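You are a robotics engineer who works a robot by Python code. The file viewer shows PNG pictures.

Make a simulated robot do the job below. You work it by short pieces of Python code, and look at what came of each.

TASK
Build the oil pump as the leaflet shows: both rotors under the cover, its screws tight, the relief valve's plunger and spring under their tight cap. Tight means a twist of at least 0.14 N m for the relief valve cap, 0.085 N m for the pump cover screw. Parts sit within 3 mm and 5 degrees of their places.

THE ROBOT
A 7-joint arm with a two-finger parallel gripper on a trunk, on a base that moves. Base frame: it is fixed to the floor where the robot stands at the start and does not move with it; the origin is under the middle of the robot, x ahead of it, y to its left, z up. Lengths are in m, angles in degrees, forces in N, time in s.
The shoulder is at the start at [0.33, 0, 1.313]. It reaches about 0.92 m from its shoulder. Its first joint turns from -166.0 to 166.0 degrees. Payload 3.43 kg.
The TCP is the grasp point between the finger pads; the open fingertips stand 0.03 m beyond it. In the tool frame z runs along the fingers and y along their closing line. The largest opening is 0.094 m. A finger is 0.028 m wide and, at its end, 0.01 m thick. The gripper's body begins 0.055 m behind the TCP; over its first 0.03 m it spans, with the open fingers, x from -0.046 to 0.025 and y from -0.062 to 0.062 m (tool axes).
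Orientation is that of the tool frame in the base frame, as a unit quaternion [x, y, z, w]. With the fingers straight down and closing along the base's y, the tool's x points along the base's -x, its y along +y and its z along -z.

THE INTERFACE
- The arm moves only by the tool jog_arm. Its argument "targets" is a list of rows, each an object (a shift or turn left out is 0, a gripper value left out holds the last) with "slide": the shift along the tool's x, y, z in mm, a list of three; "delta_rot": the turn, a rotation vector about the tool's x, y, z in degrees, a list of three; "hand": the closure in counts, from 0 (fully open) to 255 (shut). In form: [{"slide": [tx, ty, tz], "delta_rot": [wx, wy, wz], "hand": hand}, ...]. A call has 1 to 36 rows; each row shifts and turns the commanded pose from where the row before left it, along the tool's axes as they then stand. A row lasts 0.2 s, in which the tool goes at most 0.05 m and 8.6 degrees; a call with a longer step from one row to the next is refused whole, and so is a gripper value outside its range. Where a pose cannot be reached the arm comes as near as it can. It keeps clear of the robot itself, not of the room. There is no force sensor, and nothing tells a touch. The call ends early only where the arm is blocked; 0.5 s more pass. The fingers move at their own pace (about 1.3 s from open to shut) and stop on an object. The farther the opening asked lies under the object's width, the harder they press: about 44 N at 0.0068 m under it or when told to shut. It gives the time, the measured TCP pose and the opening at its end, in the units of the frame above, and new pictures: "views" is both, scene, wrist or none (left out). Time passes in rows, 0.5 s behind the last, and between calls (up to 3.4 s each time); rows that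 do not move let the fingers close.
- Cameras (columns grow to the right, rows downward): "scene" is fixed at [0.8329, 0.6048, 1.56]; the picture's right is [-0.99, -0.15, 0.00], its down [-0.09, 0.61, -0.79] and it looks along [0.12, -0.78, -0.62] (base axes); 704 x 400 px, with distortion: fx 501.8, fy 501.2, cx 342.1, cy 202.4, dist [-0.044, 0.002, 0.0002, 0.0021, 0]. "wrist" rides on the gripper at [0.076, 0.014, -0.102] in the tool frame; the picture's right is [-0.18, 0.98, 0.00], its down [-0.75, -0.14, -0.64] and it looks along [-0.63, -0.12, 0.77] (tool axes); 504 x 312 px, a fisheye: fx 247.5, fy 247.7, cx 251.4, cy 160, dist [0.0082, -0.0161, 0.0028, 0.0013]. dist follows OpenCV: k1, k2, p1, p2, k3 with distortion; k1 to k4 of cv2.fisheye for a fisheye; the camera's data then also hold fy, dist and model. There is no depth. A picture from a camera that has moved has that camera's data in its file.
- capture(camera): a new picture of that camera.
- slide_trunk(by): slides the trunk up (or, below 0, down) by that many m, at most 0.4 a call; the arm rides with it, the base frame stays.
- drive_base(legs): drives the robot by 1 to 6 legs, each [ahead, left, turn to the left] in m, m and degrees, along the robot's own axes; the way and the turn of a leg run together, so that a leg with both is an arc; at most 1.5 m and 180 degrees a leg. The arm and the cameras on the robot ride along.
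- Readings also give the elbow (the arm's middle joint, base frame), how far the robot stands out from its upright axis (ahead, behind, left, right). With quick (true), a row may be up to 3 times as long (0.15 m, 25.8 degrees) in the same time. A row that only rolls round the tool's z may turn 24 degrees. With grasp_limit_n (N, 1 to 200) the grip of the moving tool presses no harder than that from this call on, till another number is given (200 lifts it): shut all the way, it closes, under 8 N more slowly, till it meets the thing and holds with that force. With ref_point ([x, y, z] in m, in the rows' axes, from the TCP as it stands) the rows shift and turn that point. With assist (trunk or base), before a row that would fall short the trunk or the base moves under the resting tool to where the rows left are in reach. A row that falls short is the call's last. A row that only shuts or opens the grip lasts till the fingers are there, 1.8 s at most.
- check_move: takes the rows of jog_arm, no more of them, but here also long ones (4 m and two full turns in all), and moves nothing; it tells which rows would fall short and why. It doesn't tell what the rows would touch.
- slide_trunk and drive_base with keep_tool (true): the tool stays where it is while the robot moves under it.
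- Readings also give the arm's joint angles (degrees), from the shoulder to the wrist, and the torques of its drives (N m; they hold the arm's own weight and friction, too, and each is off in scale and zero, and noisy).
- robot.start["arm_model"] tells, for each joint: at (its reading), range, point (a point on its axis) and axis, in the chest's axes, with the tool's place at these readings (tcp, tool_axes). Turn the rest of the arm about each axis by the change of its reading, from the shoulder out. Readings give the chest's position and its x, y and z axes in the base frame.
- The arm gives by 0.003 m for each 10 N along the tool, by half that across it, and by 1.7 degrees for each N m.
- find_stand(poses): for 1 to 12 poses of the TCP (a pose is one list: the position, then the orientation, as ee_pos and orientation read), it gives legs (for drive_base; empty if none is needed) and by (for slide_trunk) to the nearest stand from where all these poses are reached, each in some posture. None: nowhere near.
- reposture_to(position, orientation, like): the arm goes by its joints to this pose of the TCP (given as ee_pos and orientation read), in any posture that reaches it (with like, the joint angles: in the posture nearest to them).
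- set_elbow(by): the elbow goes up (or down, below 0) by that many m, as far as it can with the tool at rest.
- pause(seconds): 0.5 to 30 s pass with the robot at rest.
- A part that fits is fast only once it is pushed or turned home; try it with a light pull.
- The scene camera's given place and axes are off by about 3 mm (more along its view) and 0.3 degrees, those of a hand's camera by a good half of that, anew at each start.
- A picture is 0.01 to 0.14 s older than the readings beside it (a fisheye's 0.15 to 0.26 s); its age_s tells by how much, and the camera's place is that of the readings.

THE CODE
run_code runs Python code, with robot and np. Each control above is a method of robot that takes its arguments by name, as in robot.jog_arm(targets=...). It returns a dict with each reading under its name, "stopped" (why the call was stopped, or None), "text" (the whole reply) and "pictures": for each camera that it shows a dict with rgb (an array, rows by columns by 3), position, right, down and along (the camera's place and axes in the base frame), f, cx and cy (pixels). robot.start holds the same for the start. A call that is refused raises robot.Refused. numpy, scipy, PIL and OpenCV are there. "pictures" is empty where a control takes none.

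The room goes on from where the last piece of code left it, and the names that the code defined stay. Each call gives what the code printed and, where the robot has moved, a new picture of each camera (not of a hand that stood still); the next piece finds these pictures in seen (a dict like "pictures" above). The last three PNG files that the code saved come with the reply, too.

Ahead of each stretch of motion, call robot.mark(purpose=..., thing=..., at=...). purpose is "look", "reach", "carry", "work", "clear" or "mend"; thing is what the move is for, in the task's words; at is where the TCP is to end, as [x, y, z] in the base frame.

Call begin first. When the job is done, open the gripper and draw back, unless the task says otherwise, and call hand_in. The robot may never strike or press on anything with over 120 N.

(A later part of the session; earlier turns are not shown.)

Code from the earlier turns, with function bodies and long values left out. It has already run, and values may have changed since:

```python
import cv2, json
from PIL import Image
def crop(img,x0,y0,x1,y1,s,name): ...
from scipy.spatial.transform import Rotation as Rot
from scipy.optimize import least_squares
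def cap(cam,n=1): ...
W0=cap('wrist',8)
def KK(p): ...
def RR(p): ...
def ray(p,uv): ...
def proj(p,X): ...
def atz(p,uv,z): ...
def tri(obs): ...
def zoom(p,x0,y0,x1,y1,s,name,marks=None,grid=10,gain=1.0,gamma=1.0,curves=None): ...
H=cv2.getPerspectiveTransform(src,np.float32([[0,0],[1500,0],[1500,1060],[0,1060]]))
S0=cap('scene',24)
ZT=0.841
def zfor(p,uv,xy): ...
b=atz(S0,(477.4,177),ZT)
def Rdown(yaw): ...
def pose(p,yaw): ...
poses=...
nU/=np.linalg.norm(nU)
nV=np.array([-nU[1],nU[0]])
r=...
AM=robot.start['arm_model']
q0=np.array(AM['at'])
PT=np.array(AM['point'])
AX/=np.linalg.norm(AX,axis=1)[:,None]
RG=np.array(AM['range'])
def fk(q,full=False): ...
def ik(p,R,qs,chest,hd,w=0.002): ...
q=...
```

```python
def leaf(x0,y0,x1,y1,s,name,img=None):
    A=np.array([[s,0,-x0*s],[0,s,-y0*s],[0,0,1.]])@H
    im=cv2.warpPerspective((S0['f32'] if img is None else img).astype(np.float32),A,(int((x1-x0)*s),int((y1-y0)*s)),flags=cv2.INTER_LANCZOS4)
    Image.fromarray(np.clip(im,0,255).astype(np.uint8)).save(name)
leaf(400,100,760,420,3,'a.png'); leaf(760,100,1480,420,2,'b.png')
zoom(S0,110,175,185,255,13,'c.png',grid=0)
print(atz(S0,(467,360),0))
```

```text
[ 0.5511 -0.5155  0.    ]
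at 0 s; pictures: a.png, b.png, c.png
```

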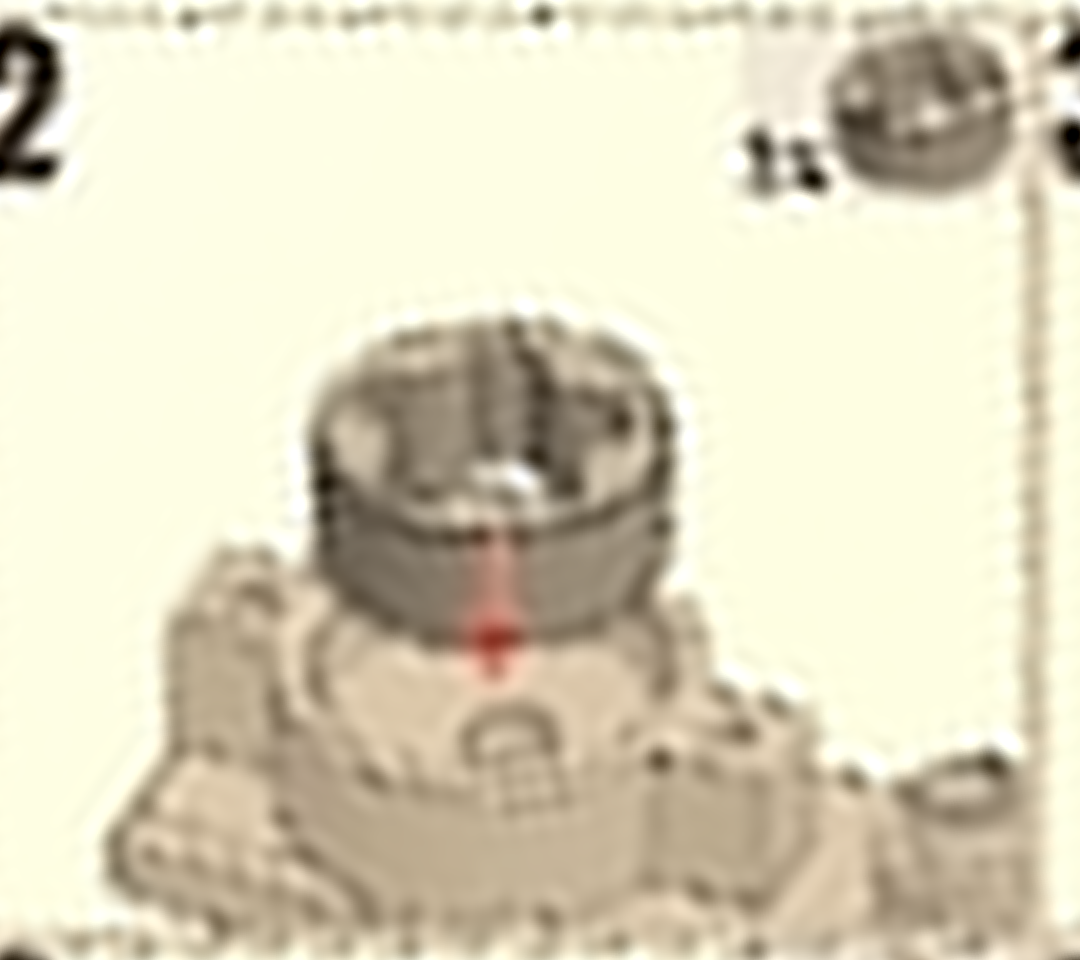

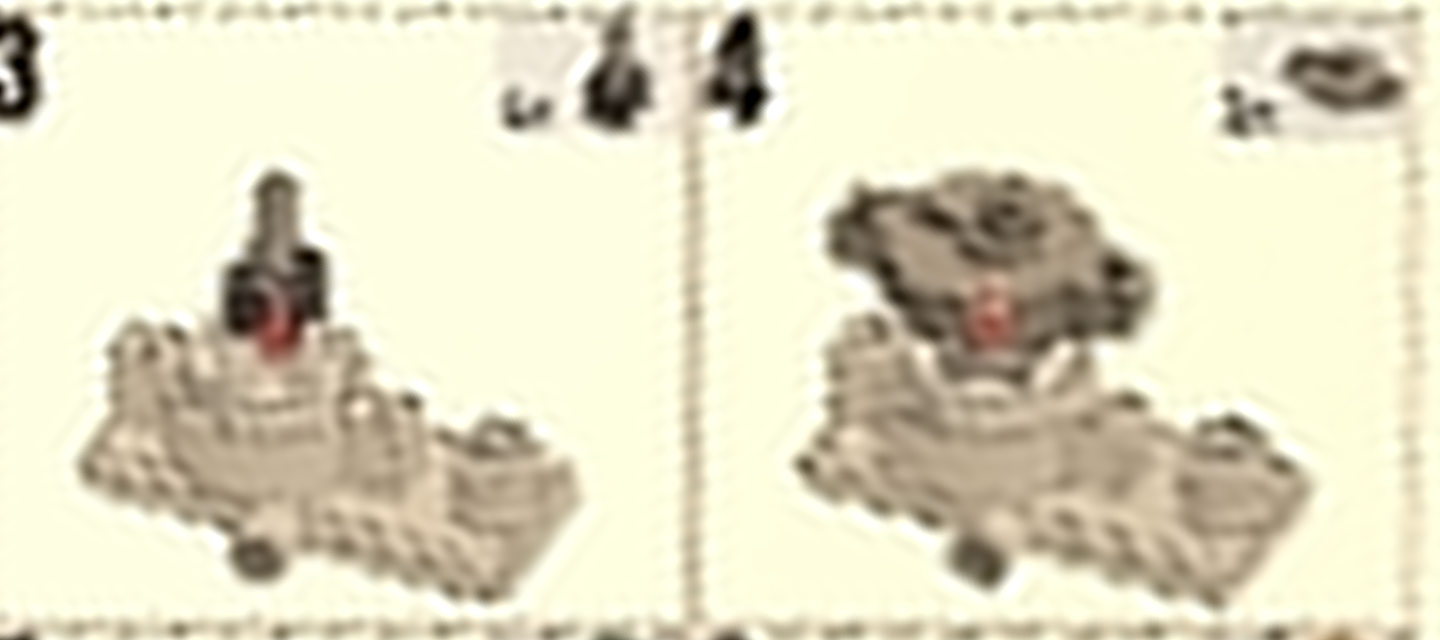

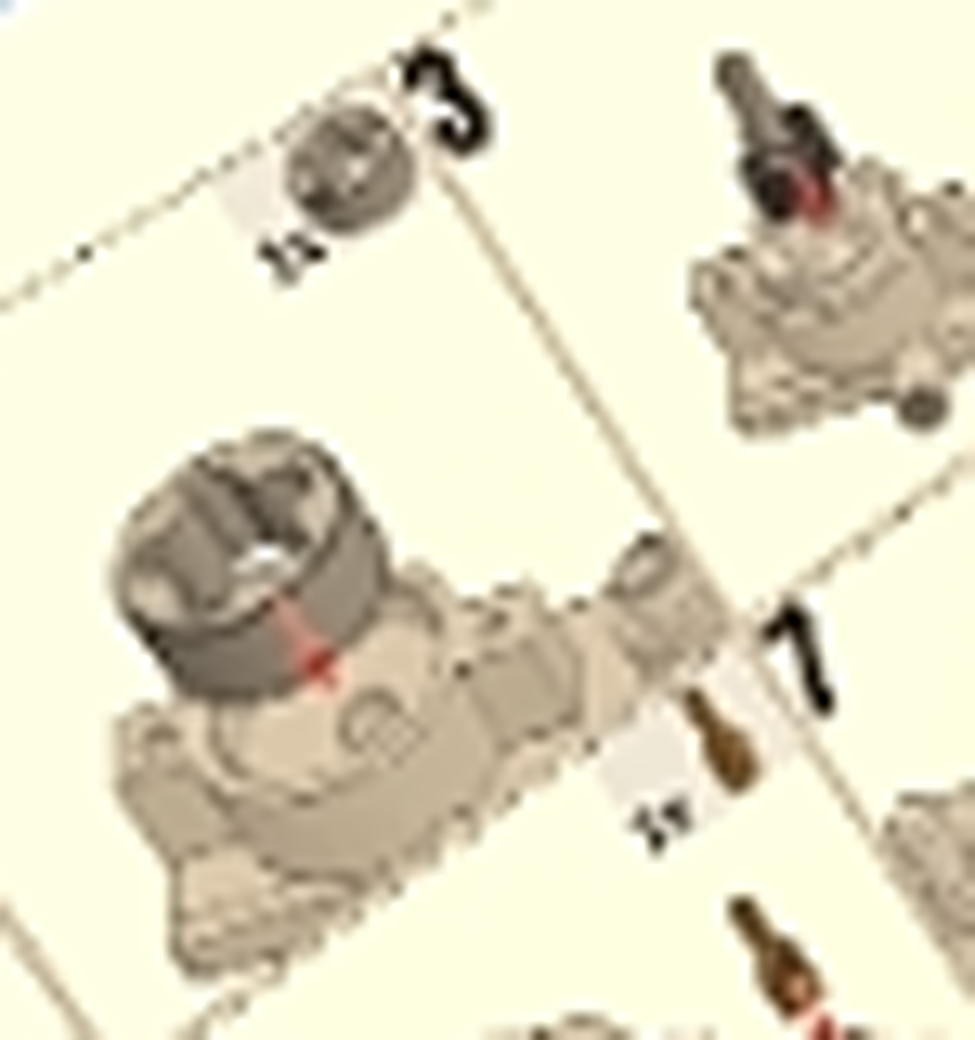

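```python
LOG=[]
def show(r):
    print({k:r[k] for k in ['stopped','clock','ee_pos','orientation','grip_width','joint angles','joint torques'] if k in r})
robot.mark(purpose='reach',thing='outer rotor',at=[0.905,-0.159,1.205])
r=robot.drive_base(legs=[[0.266,0.05,-23]]);print(r['text']);LOG.append(r)
W1=cap('wrist',8);print(W1['position'],W1['right'],W1['down'],W1['along'])
zoom(W1,0,0,504,312,3,'a.png',gamma=.75,grid=20)
```

```text
clock: 2.9
ee_pos: [0.9032, -0.1555, 1.2052]
orientation: [0.196, 0.981, 0.0, 0.0]
grip_width: 0.0939
joint angles: [-73.4, 80.6, 66.1, 122.2, -94.8, -115.2, -47.9]
joint torques: [0.05, 16.75, -6.79, -1.33, -0.84, 0.05, 0.05]
elbow: [0.8319, 0.1316, 1.2668]
trunk travel left (down, up): [-0.508, 0.102]
robot x, y, heading: [0.2648, -0.0004, -22.4]
stands out: [0.75, 0.45, 0.424, 0.313]
chest position: [0.5713, -0.1293, 1.3128]
chest axes: [[0.9224, -0.3863, -0.0001], [0.3863, 0.9224, -0.0001], [0.0002, 0.0001, 1.0]]
[ 0.8406 -0.1116  1.3078] [0.5501 0.8351 0.0008] [ 0.641  -0.4229  0.6406] [ 0.5353 -0.3519 -0.7679]
at 3 s; pictures: scene, wrist, a.png
```

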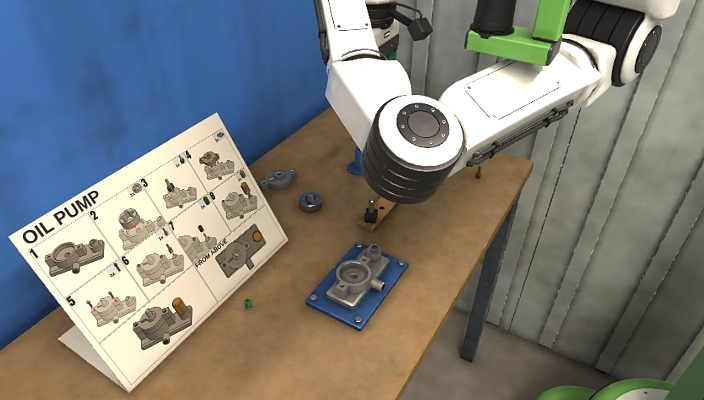

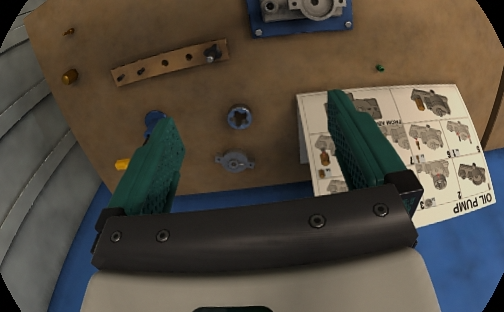

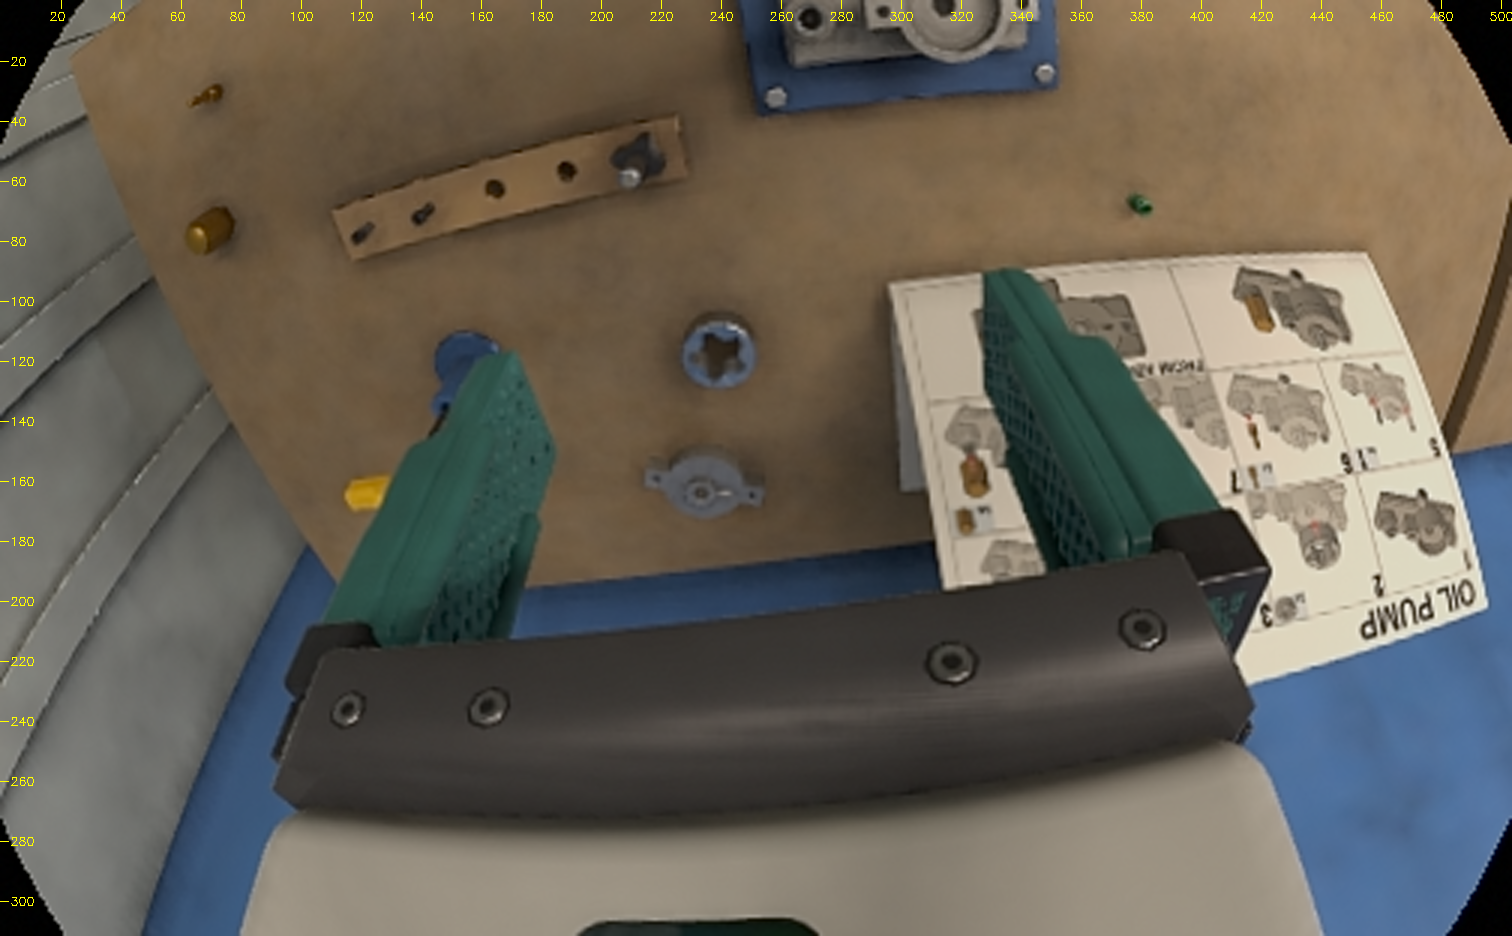

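```python
def ortho(p,c,z,half,n=600,gamma=.75,gain=1.,grid=None,raw=False):
    # top view: picture right = +x, up = +y
    xs=c[0]+np.linspace(-half,half,n);ys=c[1]+np.linspace(half,-half,n)
    X,Y=np.meshgrid(xs,ys);uv=proj(p,np.c_[X.ravel(),Y.ravel(),np.full(X.size,z)]).astype(np.float32)
    img=(p['f32'] if 'f32' in p else p['rgb']).astype(np.float32)
    im=cv2.remap(img,uv[:,0].reshape(n,n),uv[:,1].reshape(n,n),cv2.INTER_CUBIC)
    if raw: return im
    im=np.ascontiguousarray((255*np.clip(im*gain/255,0,1)**gamma).astype(np.uint8))
    g=grid or (0.005 if half>0.012 else 0.002)
    for k in range(-int(half/g),int(half/g)+1):
        a=int(round((k*g+half)/(2*half)*(n-1)))
        cv2.line(im,(a,0),(a,6),(255,255,0),1);cv2.line(im,(0,n-1-a),(6,n-1-a),(255,255,0),1)
        if k%2==0:
            cv2.putText(im,'%g'%round(k*g*1000,1),(a-8,18),0,.4,(255,255,0),1);cv2.putText(im,'%g'%round(k*g*1000,1),(8,n-1-a+4),0,.4,(255,255,0),1)
    cv2.drawMarker(im,((n-1)//2,(n-1)//2),(255,0,0),cv2.MARKER_CROSS,11,1)
    return im
def save(name,*rows):
    rs=[np.hstack(r) if isinstance(r,(list,tuple)) else r for r in rows]
    Image.fromarray(np.vstack(rs)).save(name)
save('a.png',[ortho(W1,(1.0453,-.2763),.862,.035),ortho(S0,(1.0453,-.2763),.862,.035)],[ortho(W1,(1.14,-.356),.858,.055),ortho(S0,(1.14,-.356),.858,.055)])
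save('b.png',[ortho(W1,(.9018,-.2396),.872,.03),ortho(S0,(.9018,-.2396),.872,.03)])
for k,(a,b) in {'valve':((373.9,246.3),(270,6)),'holeR':((363.8,259.2),(294,3.5)),'boltBL':((312.7,296.3),(348,23.8)),'boltBR':((358.8,243.8),(258,31.8)),'rackh1':((381.4,207.2),(188.5,56.5)),'rackh2':((391.8,195.8),(164.5,62.3)),'innertop':((371.2,199.7),(209.6,58.6)),'springtop':((247.5,300.3),(381.3,68.5)),'coverL':((263.7,181.5),(250.5,164.6)),'coverR':((291.5,170.5),(218.2,159.2))}.items():
    print(k,*tri([(S0,a),(W1,b)]))
```

```text
valve [ 0.8814 -0.1036  0.8967] [array([-0.27, -0.05]), array([-0.17, -0.27])]
holeR [ 0.897  -0.0685  0.894 ] [array([-0.46, -0.11]), array([-0.27, -0.47])]
boltBL [0.981  0.0057 0.8586] [array([-0.36, -0.14]), array([-0.16, -0.35])]
boltBR [ 0.9147 -0.146   0.8594] [array([0.05, 0.01]), array([0.03, 0.05])]
rackh1 [ 0.8803 -0.2788  0.8545] [array([0.1 , 0.02]), array([0.07, 0.09])]
rackh2 [ 0.86   -0.3242  0.8548] [array([0.28, 0.04]), array([0.21, 0.25])]
innertop [ 0.9001 -0.2324  0.909 ] [array([0.2 , 0.05]), array([0.14, 0.22])]
springtop [1.0959 0.0344 0.8596] [array([-0.32, -0.19]), array([-0.11, -0.31])]
coverL [ 1.1666 -0.3281  0.858 ] [array([0.4 , 0.39]), array([0.13, 0.54])]
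coverR [ 1.1109 -0.3832  0.8579] [array([0.58, 0.51]), array([0.22, 0.77])]
at 3 s; pictures: a.png, b.png
```

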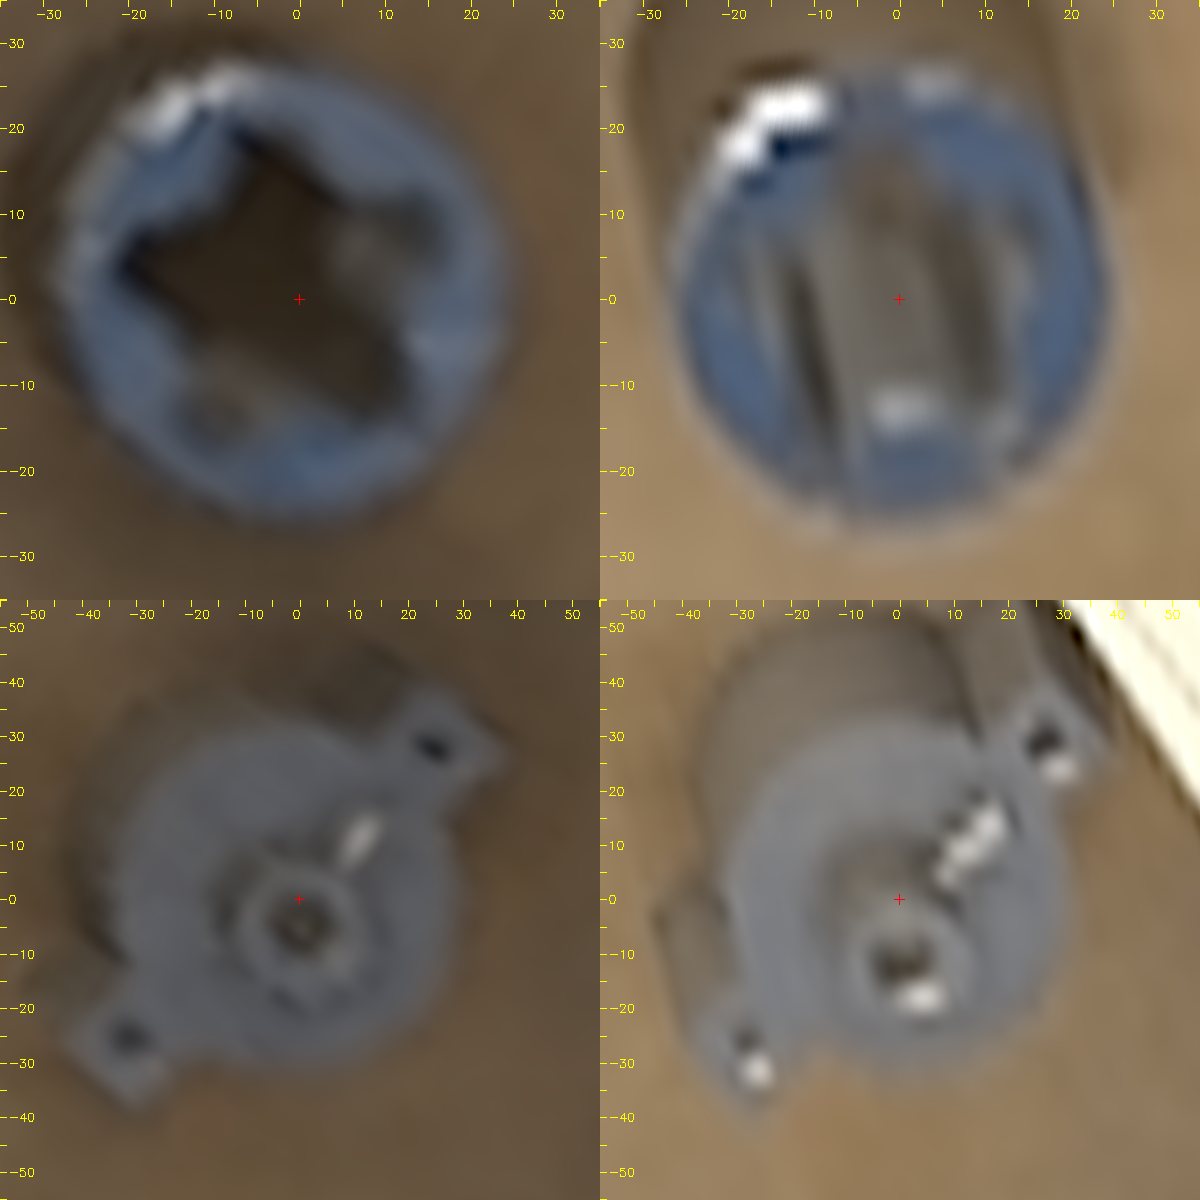

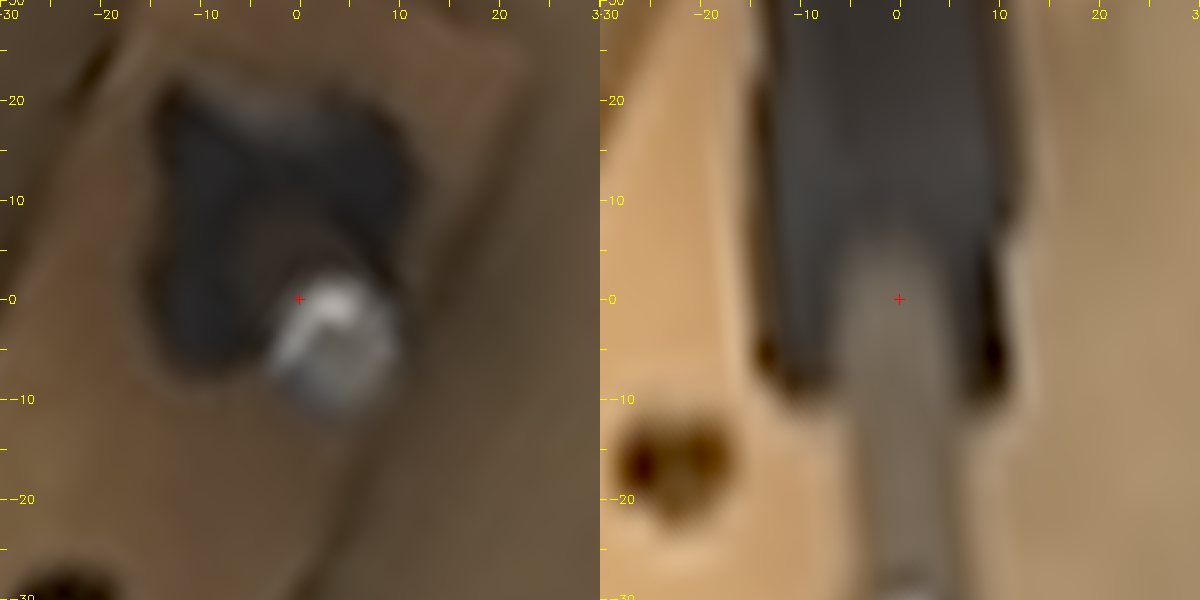

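```python
from scipy.interpolate import PchipInterpolator
CMD={'p':np.array([0.9042,-0.1557,1.2055]),'yaw':-22.75,'hand':0}
def cnt(w): return int(round(np.clip(255*(1-w/0.094),0,255)))
def plan(wps,v=0.04,w=7.5,hand=None,hspan=(0,1),nmin=2,blend=0.03):
    # wps: list of (xyz,yaw); corners are rounded; eased in and out
    Ps=[np.r_[CMD['p'],CMD['yaw']]]+[np.r_[np.array(p,float),y] for p,y in wps]
    sc=np.array([1/v,1/v,1/v,1/w])
    dense=[Ps[0]]
    for i in range(1,len(Ps)-1):
        a,b,c=Ps[i-1],Ps[i],Ps[i+1]
        la=np.linalg.norm((b-a)[:3])+1e-9;lc=np.linalg.norm((c-b)[:3])+1e-9
        A=b+(a-b)*min(.5,blend/la);C=b+(c-b)*min(.5,blend/lc)
        for t in np.linspace(0,1,15): dense.append((1-t)**2*A+2*t*(1-t)*b+t*t*C)
    dense.append(Ps[-1]);dense=np.array(dense)
    d=np.diff(dense,axis=0)*sc;ds=np.maximum(np.linalg.norm(d[:,:3],axis=1),abs(d[:,3]))+1e-9
    s=np.r_[0,np.cumsum(ds)];L=s[-1]
    n=max(nmin,int(np.ceil(L+1.5)))
    prof=np.ones(n)
    if n>=4: prof[[0,-1]]=.45;prof[[1,-2]]=.85
    ss=np.cumsum(prof)/prof.sum()*L
    pts=np.array([np.interp(ss,s,dense[:,k]) for k in range(4)]).T
    rows=[];cur=Ps[0];h0=CMD['hand']
    for i,q in enumerate(pts):
        sl=Rdown(cur[3]).inv().apply(q[:3]-cur[:3])*1000
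        row={'slide':[float(x) for x in sl],'delta_rot':[0,0,float(-(q[3]-cur[3]))]}
        if hand is not None and (i+1)/n>hspan[0]: row['hand']=hand
        rows.append(row);cur=q
    return rows,cur
def yawof(q):
    R=Rot.from_quat(q).as_matrix();return np.degrees(np.arctan2(-R[0,1],R[1,1]))
def run(rows,end,hand=None,**kw):
    r=robot.jog_arm(targets=rows,**kw)
    CMD['p']=end[:3].copy();CMD['yaw']=float(end[3])
    if hand is not None: CMD['hand']=hand
    r['cmd']=dict(CMD);LOG.append(r)
    z=Rot.from_quat(r['orientation']).as_matrix()[:,2]
    print('t',r['clock'],'stopped',r['stopped'],'cmd',CMD['p'],round(CMD['yaw'],1),'err mm',np.round((np.array(r['ee_pos'])-CMD['p'])*1000,1),'yaw',round(yawof(r['orientation']),2),'tilt',np.round(np.degrees(z[:2]),2),'w',r['grip_width'],'\n   q',r['joint angles'],'tq',r['joint torques'],'chest',r['chest position'])
    if r['stopped']: print(r['text'])
    return r
def go(wps,hand=None,kw={},**k):
    rows,end=plan(wps,hand=hand,**k);return run(rows,end,hand,**kw)
def grip(hand,**kw):
    return run([{'hand':hand}],np.r_[CMD['p'],CMD['yaw']],hand,**kw)
VIEWS={}
def look(name,n=8):
    p=cap('wrist',n);p['cmd']=dict(CMD);p['read']={k:v for k,v in LOG[-1].items() if k not in('pictures','text')};VIEWS[name]=p
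    R=Rdown(CMD['yaw']);print(name,'cam in cmd tool',np.round(R.inv().apply(p['position']-CMD['p'])*1000,2),'along',R.inv().apply(p['along']),'right',R.inv().apply(p['right']))
    return p
W0['cmd']={'p':np.array([0.6461,0.1055,1.2055]),'yaw':0.};W1['cmd']=dict(CMD);VIEWS['W0']=W0;VIEWS['W1']=W1
tg=[1.0437,-0.2758,0.945]
rows,end=plan([([1.0437,-0.2758,1.0],5),(tg,5)],hand=cnt(.074),blend=.05)
print(len(rows),robot.check_move(targets=rows)['text'])
robot.mark(purpose='reach',thing='outer rotor',at=[1.0437,-0.2758,0.885])
r=run(rows,end,cnt(.074))
W2=look('W2')
zoom(W2,0,0,504,312,3,'a.png',gamma=.75,grid=20)
```

```text
10 every row is in reach
t 5.4 stopped None cmd [ 1.0437 -0.2758  0.945 ] 5.0 err mm [-0.3  1.3  0.9] yaw 5.04 tilt [-0.1  -0.23] w 0.074 
   q [-53.5, 70.0, 92.6, 86.7, -70.3, -86.3, -62.1] tq [-0.5, 20.4, -8.07, 2.11, -0.77, 0.07, 0.14] chest [0.5708, -0.1291, 1.3124]
W2 cam in cmd tool [  76.81   15.85 -103.9 ] along [-0.6295 -0.1197  0.7677] right [-0.1824  0.9832  0.0037]
at 5 s; pictures: scene, wrist, a.png
```

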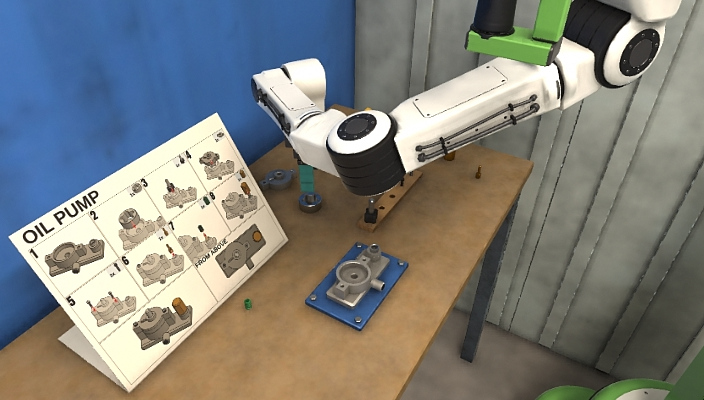

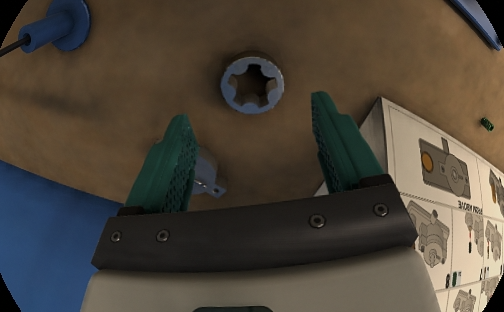

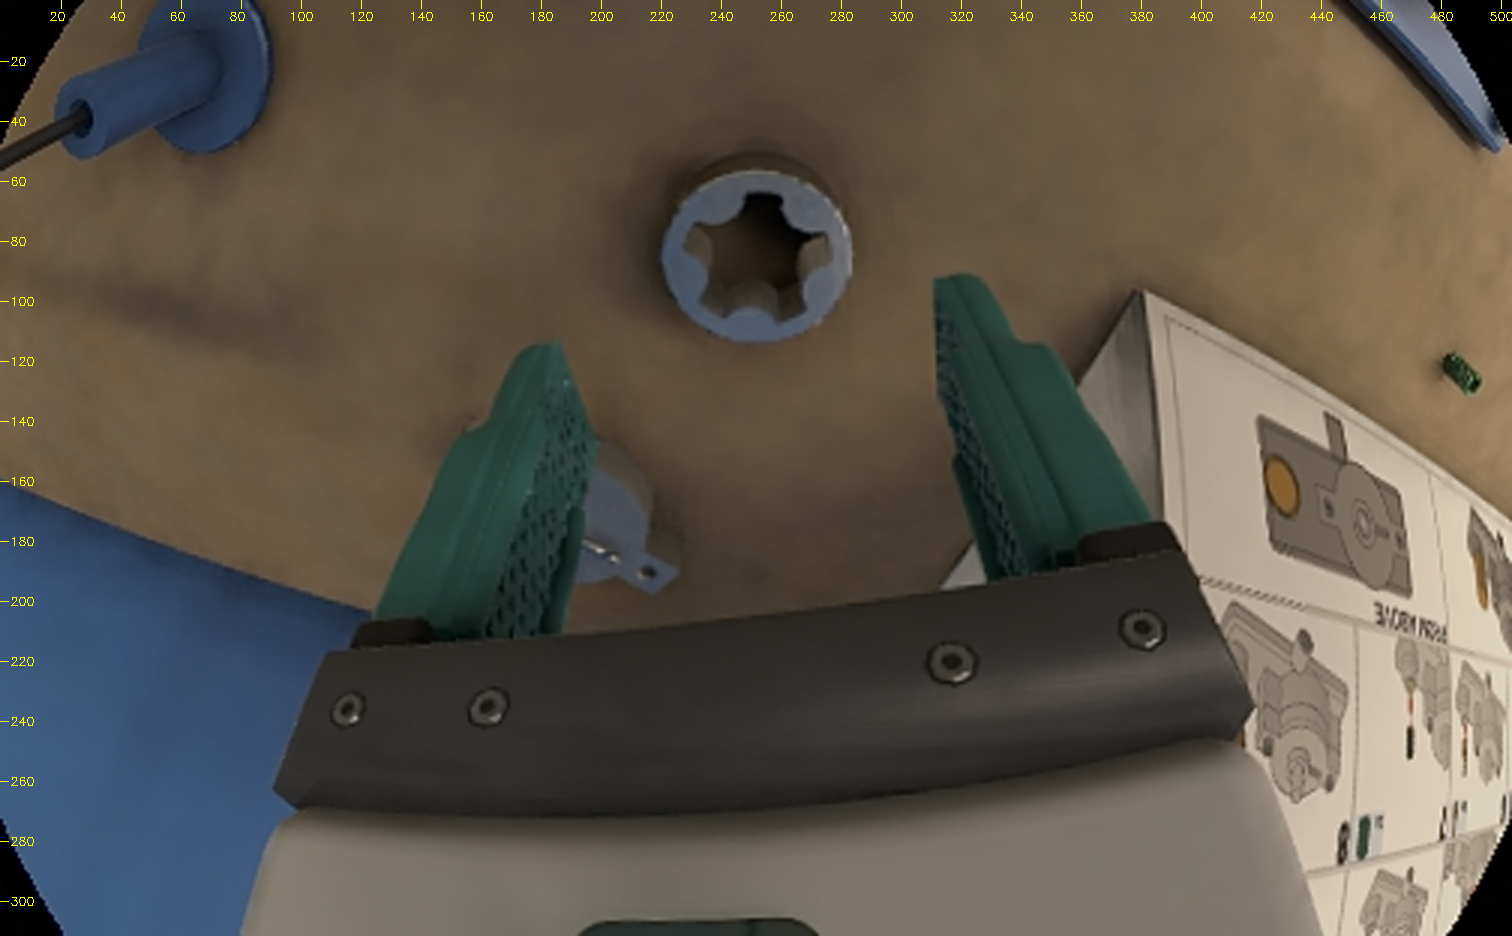

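```python
save('a.png',[zoom(W1,140,105,210,185,8,None,gamma=.6),zoom(W2,140,105,210,185,8,None,gamma=.6)],[zoom(W1,300,80,370,160,8,None,gamma=.6),zoom(W2,300,80,370,160,8,None,gamma=.6)])
save('b.png',[ortho(W2,(1.0437,-.2758),.863,.035,n=900,gamma=.6)])
zoom(cap('scene',8),270,130,350,220,11,'c.png',gamma=.7)
```

```text
at 5 s; pictures: a.png, b.png, c.png
```

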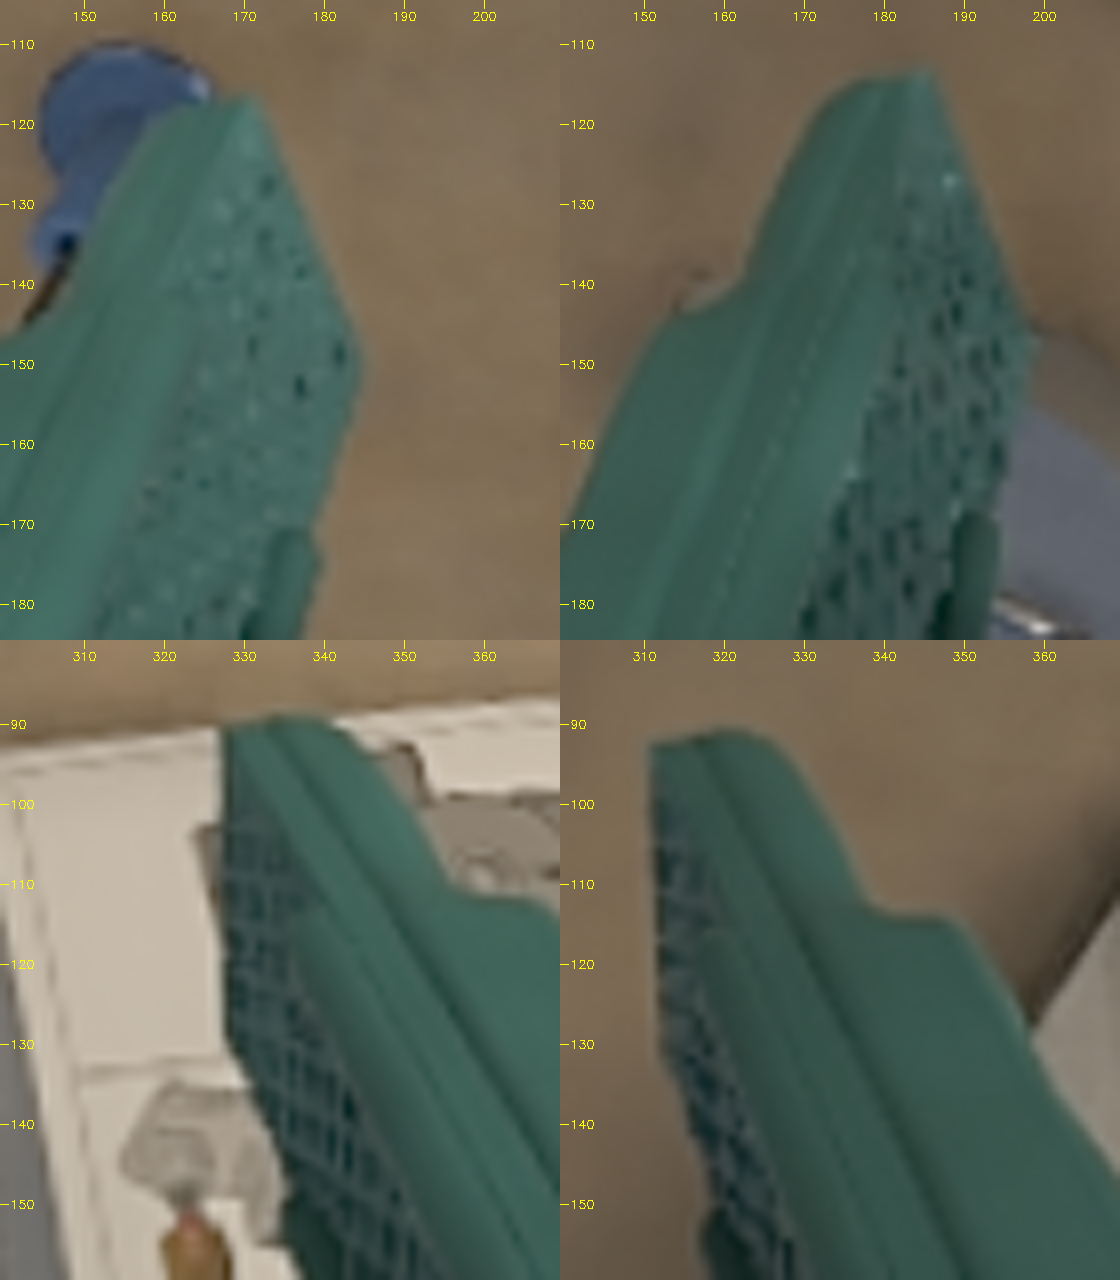

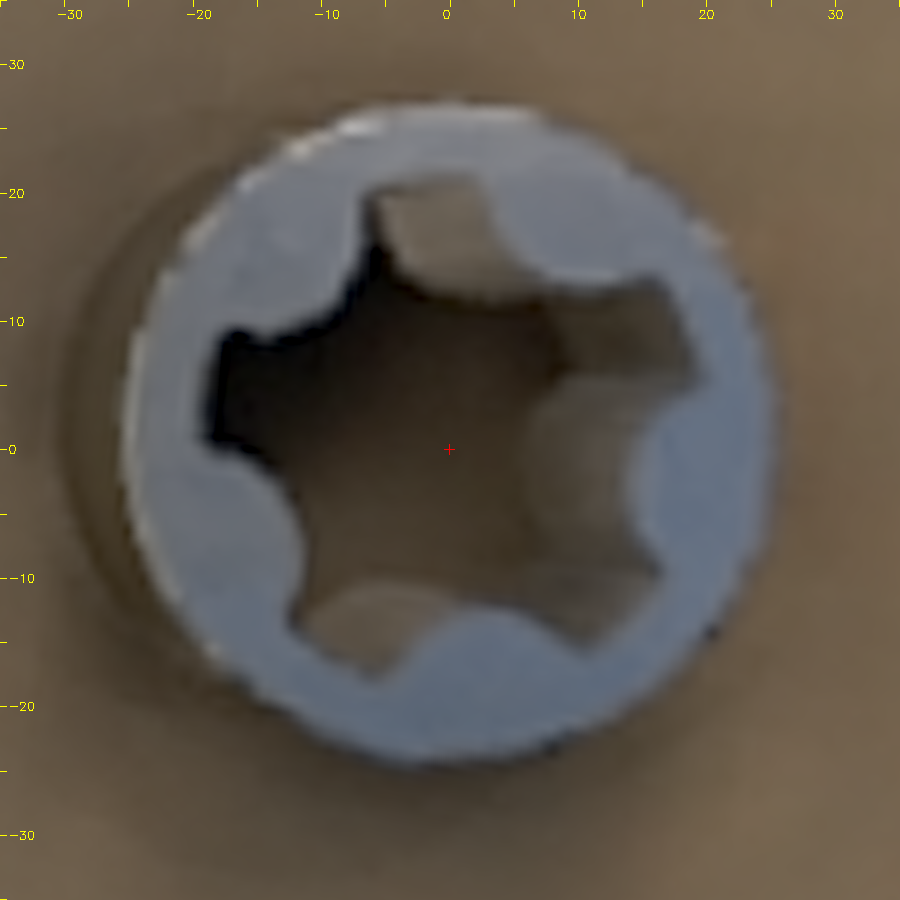

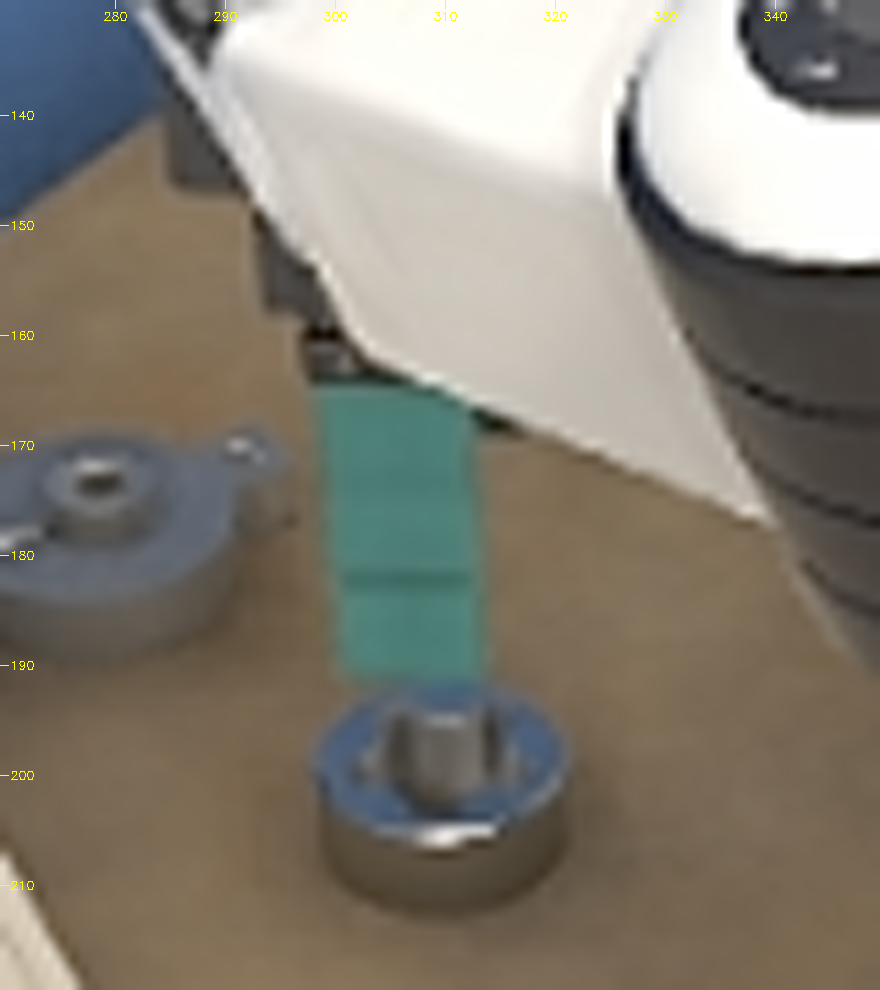

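```python
Rs=[]
for p in (W0,W1,W2):
    R=Rdown(p['cmd']['yaw']).as_matrix();Rs.append(R.T@RR(p));print(R.T@(p['position']-p['cmd']['p']),Rot.from_matrix(Rs[-1]@Rs[0].T).as_rotvec(degrees=True))
RC0=Rot.from_matrix(Rs).mean().as_matrix();print(RC0)
def camT(t,R,base=None):
    p=dict(base or W2);p['position']=np.array(t,float);p['right'],p['down'],p['along']=R.T;return p
FO=[(.0939,[(171.0,116.2),(184.8,149.5),(327.2,90.3),(327.5,129.5)]),(.074,[(186,113.2),(198.8,147.5),(310.5,92.5),(312,131)])]
def fres(x,free):
    c=camT(x[:3],RC0);hw=x[3] if free else .014;dw=x[4] if free else 0;e=[]
    for w,uv in FO:
        h=w/2+dw
        e.append(proj(c,[[hw,-h,.03],[-hw,-h,.03],[hw,h,.03],[-hw,h,.03]])-np.array(uv))
    return np.ravel(e)
for free in (0,1):
    s=least_squares(fres,[.076,.014,-.102,.014,0],args=(free,));print(s.x*1000,np.round(s.fun,1))
```

```text
[ 0.0758  0.0142 -0.1031] [0. 0. 0.]
[ 0.0757  0.0161 -0.1023] [-0.1117  0.0997  0.1091]
[ 0.0768  0.0159 -0.1039] [ 0.1447  0.1364 -0.0046]
[[-0.1831 -0.7546 -0.6301]
 [ 0.9831 -0.1397 -0.1183]
 [ 0.0012 -0.6412  0.7674]]
[ 75.6301  14.7871 -98.4268  14.       0.    ] [-0.  -0.7  0.9  1.4 -0.6 -0.8 -0.1  0.2 -0.3 -0.8  0.7  1.2 -0.6 -1.   0.3  0.7]
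[ 74.7398  14.6434 -97.0615  13.2131  -0.2902] [-0.   0.2  0.2  0.6 -0.2  0.   0.2 -0.8 -0.2  0.   0.2  0.3 -0.4 -0.1  0.4 -0.2]
at 5 s; pictures: none, as the robot has not moved
```

```python
TC=np.array([.075,.0147,-.1025]);TIP=0.025
def fix(p):
    q=dict(p);R=Rdown(p['cmd']['yaw']).as_matrix();q['position']=p['cmd']['p']+R@TC;q['right'],q['down'],q['along']=(R@RC0).T;return q
def bil(img,uv):
    uv=np.asarray(uv,np.float32)
    return cv2.remap(img.astype(np.float32),uv[...,0].copy(),uv[...,1].copy(),cv2.INTER_CUBIC)
def edges(p,P3,N3,span=.002,chan=None,sign=0,m=41):
    # P3 model points, N3 unit normals; returns the pixel of the strongest edge along each normal
    t=np.linspace(-span,span,m);X=P3[:,None,:]+t[None,:,None]*N3[:,None,:]
    uv=proj(p,X.reshape(-1,3)).reshape(len(P3),m,2);v=bil(p['f32'],uv)
    from scipy.ndimage import gaussian_filter1d
    if chan is None: g=np.linalg.norm(gaussian_filter1d(v,2,axis=1,order=1),axis=2)
    else:
        g=gaussian_filter1d(v@np.array(chan,float),2,axis=1,order=1);g=abs(g) if sign==0 else g*sign
    k=np.argmax(g,1);ok=(k>0)&(k<m-1);k=np.clip(k,1,m-2);i=np.arange(len(k))
    a,b,c=g[i,k-1],g[i,k],g[i,k+1];d=np.clip(.5*(a-c)/(a-2*b+c-1e-9),-1,1)
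    tt=t[k]+d*(t[1]-t[0])
    return proj(p,P3+tt[:,None]*N3),b*ok
def circ(c,r,z,a=None):
    a=np.radians(np.arange(0,360,4) if a is None else np.array(a,float));N=np.c_[np.cos(a),np.sin(a),0*a]
    return np.array([c[0],c[1],z])+r*N,N
def fitcirc(p,c,r,z,a=None,span=.002,chan=None,sign=0,fixr=False,it=3):
    c=np.array(c[:2],float)
    for k in range(it):
        P3,N=circ(c,r,z,a);uv,s=edges(p,P3,N,span if k==0 else span*.6,chan,sign);uv=uv[s>.25*np.median(s)];X=atz(p,uv,z)[:,:2]
        f=least_squares(lambda x:(np.linalg.norm(X-x[:2],axis=1)-(r if fixr else x[2]))*1000,[c[0],c[1],r],loss='soft_l1',f_scale=.1,x_scale=.001)
        c=f.x[:2];r=r if fixr else f.x[2]
    return c,r,np.median(abs(f.fun)),uv
c,rr,e,uv2=fitcirc(fix(W2),(1.0455,-.2757),.0255,.8616,chan=(-1,0,1),sign=-1);print(c,rr,e)
r=go([([c[0],c[1],0.883],5)],v=.025)
W3=look('W3')
c3,rr3,e,uv3=fitcirc(fix(W3),c,.0255,.8616,chan=(-1,0,1),sign=-1);print(c3,rr3,e)
zoom(W3,160,50,340,200,7,'a.png',gamma=.6,curves=[uv3])
```

```text
[ 1.0461 -0.2751] 0.025163224509390347 0.2661906929032898
t 7.2 stopped None cmd [ 1.0461 -0.2751  0.883 ] 5.0 err mm [0.1 0.8 1.3] yaw 4.93 tilt [ 0.01 -0.23] w 0.074 
   q [-52.5, 64.7, 94.8, 80.7, -65.8, -81.6, -58.7] tq [0.67, 20.39, -7.77, 2.25, -0.95, -0.08, 0.0] chest [0.5709, -0.1291, 1.3124]
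W3 cam in cmd tool [  75.41   14.93 -104.6 ] along [-0.6305 -0.1217  0.7666] right [-0.1844  0.9829  0.0044]
[ 1.0476 -0.2754] 0.025610240175599385 0.15865404171304387
at 7 s; pictures: scene, wrist, a.png
```

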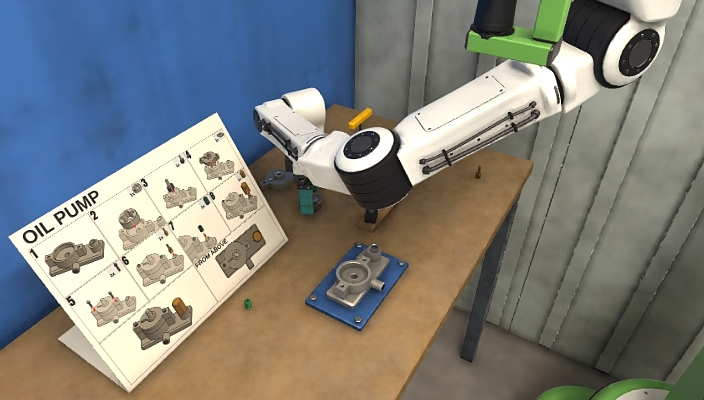

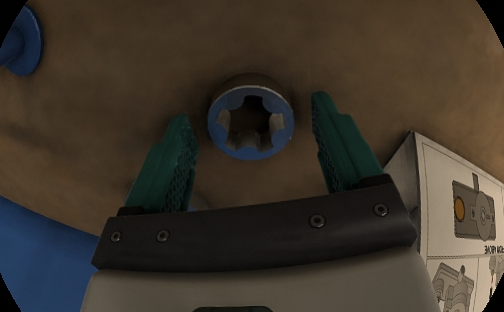

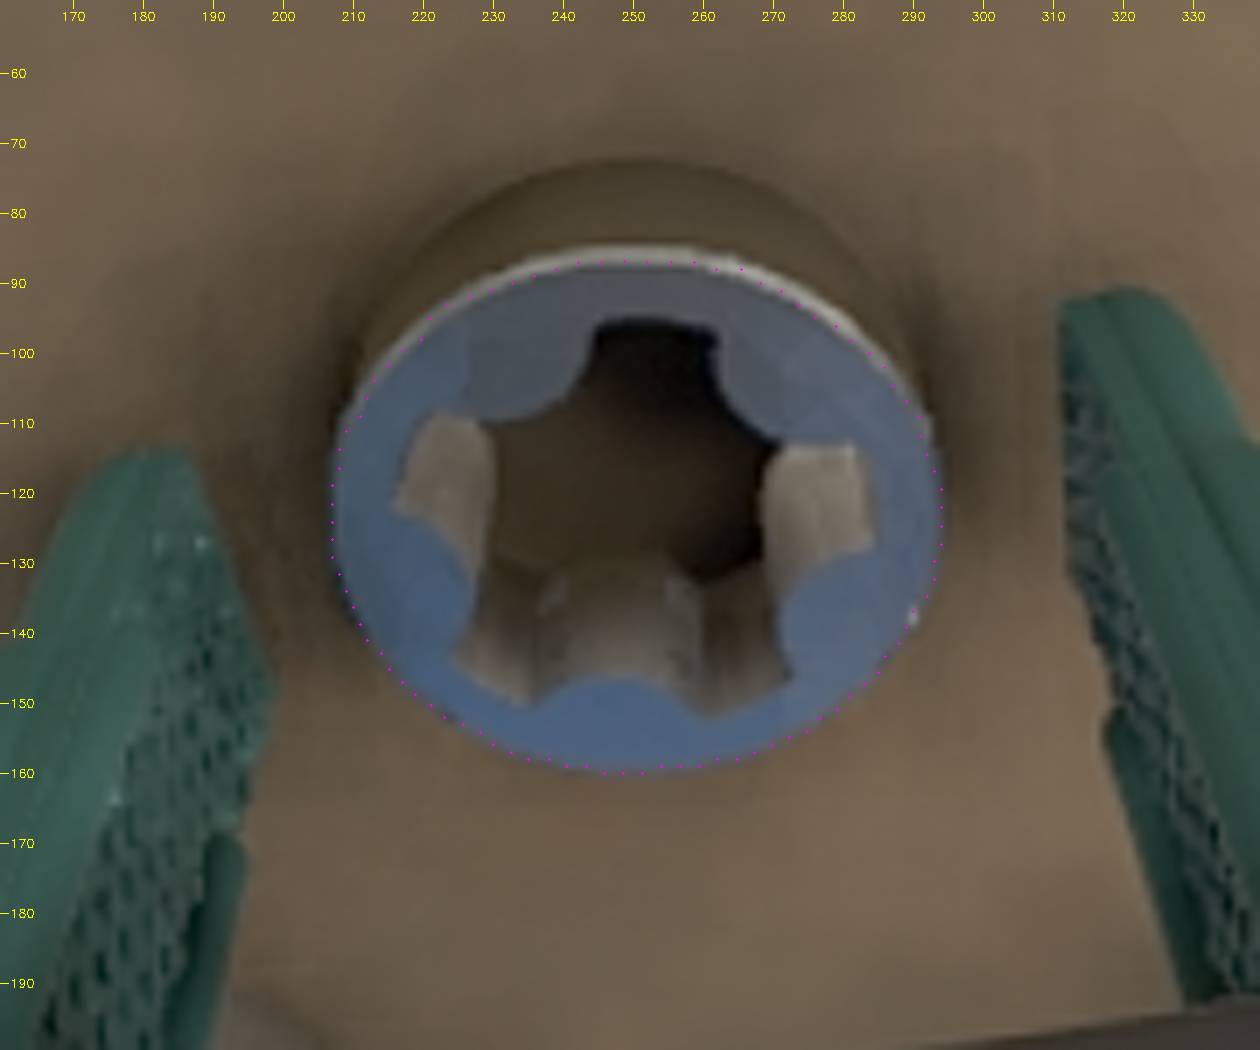

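```python
TC=np.array([.0747,.0147,-.0975]);TIP=.03
def gprof(x):
    cx,cy,z,th,Rr,d,rt=x
    Pp=[];Nn=[]
    for k in range(5):
        a=np.radians(th+72*k);tc=np.array([cx+d*np.cos(a),cy+d*np.sin(a)])
        P3,N=circ(tc,rt,z,th+72*k+180+np.linspace(-50,50,13));Pp.append(P3);Nn.append(-N)
        P3,N=circ((cx,cy),Rr,z,th+72*k+36+np.linspace(-8,8,5));Pp.append(P3);Nn.append(N)
    return np.vstack(Pp),np.vstack(Nn)
def fitmodel(views,model,x0,free,span=.0015,chan=None,sign=0,it=4,fs=.15,xs=None):
    x=np.array(x0,float);free=list(free)
    for k in range(it):
        obs=[]
        for vi,p in enumerate(views):
            P3,N=model(x,vi) if model.__code__.co_argcount>1 else model(x)
            uv,s=edges(p,P3,N,span if k==0 else span*.6,chan,sign);ok=s>.25*np.median(s)
            n2=proj(p,P3+.0005*N)-proj(p,P3);T=np.cross(N,[0,0,1.]);
            T[np.linalg.norm(T,axis=1)<.1]=[1,0,0]
            t2=proj(p,P3+.0005*T)-proj(p,P3);t2/=np.linalg.norm(t2,axis=1)[:,None];n2=np.c_[-t2[:,1],t2[:,0]]
            obs.append((uv,n2,ok))
        def res(y):
            xx=x.copy();xx[free]=y;e=[]
            for vi,(p,(uv,n2,ok)) in enumerate(zip(views,obs)):
                P3,N=model(xx,vi) if model.__code__.co_argcount>1 else model(xx)
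                e.append((((proj(p,P3)-uv)*n2).sum(1))[ok])
            return np.concatenate(e)
        s=least_squares(res,x[free],loss='soft_l1',f_scale=fs,x_scale='jac');x[free]=s.x
    return x,np.median(abs(s.fun))
x0=[1.0432,-.2751,.8635,-81,.0193,.0215,.0085]
xo,e=fitmodel([fix(W2),fix(W3)],gprof,x0,range(7),chan=(-1,0,1),sign=1);print(xo,e)
for p in (W2,W3): print(fitmodel([fix(p)],gprof,xo,range(4),chan=(-1,0,1),sign=1))
p=fix(W3)
print(fitcirc(p,xo,.025,xo[2]-.0008,a=np.arange(125,225,4),span=.001,chan=(1,1,1),sign=-1)[:3])
for zz in (.8415,.8425,.8435,.8445): print(zz,fitcirc(p,xo,.025,zz,a=np.arange(115,235,4),span=.002,chan=(1,1,1),sign=1)[:3])
zoom(W3,190,60,310,170,9,'a.png',gamma=.6,curves=[proj(p,gprof(xo)[0]),proj(p,circ(xo,.025,xo[2]-.0008)[0]),proj(p,circ(xo,.025,xo[2]-.02)[0])])
```

```text
[  1.0437  -0.2749   0.8633 -82.6594   0.0195   0.022    0.0082] 0.28069223805587484
(array([  1.0443,  -0.275 ,   0.8619, -83.0504,   0.0195,   0.022 ,   0.0082]), np.float64(0.2553192358448536))
(array([  1.0436,  -0.275 ,   0.8634, -82.5662,   0.0195,   0.022 ,   0.0082]), np.float64(0.2993470270348641))
(array([ 1.0436, -0.2749]), np.float64(0.024788803277703737), np.float64(0.07307821859253369))
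0.8415 (array([ 1.0446, -0.275 ]), np.float64(0.025242097725919416), np.float64(0.067382397060195))
0.8425 (array([ 1.044, -0.275]), np.float64(0.02504781061112359), np.float64(0.063494826557247))
0.8435 (array([ 1.0435, -0.2749]), np.float64(0.0249077332503623), np.float64(0.0693000260005433))
0.8445 (array([ 1.0429, -0.2749]), np.float64(0.0246782795881574), np.float64(0.069307890442908))
at 7 s; pictures: a.png
```

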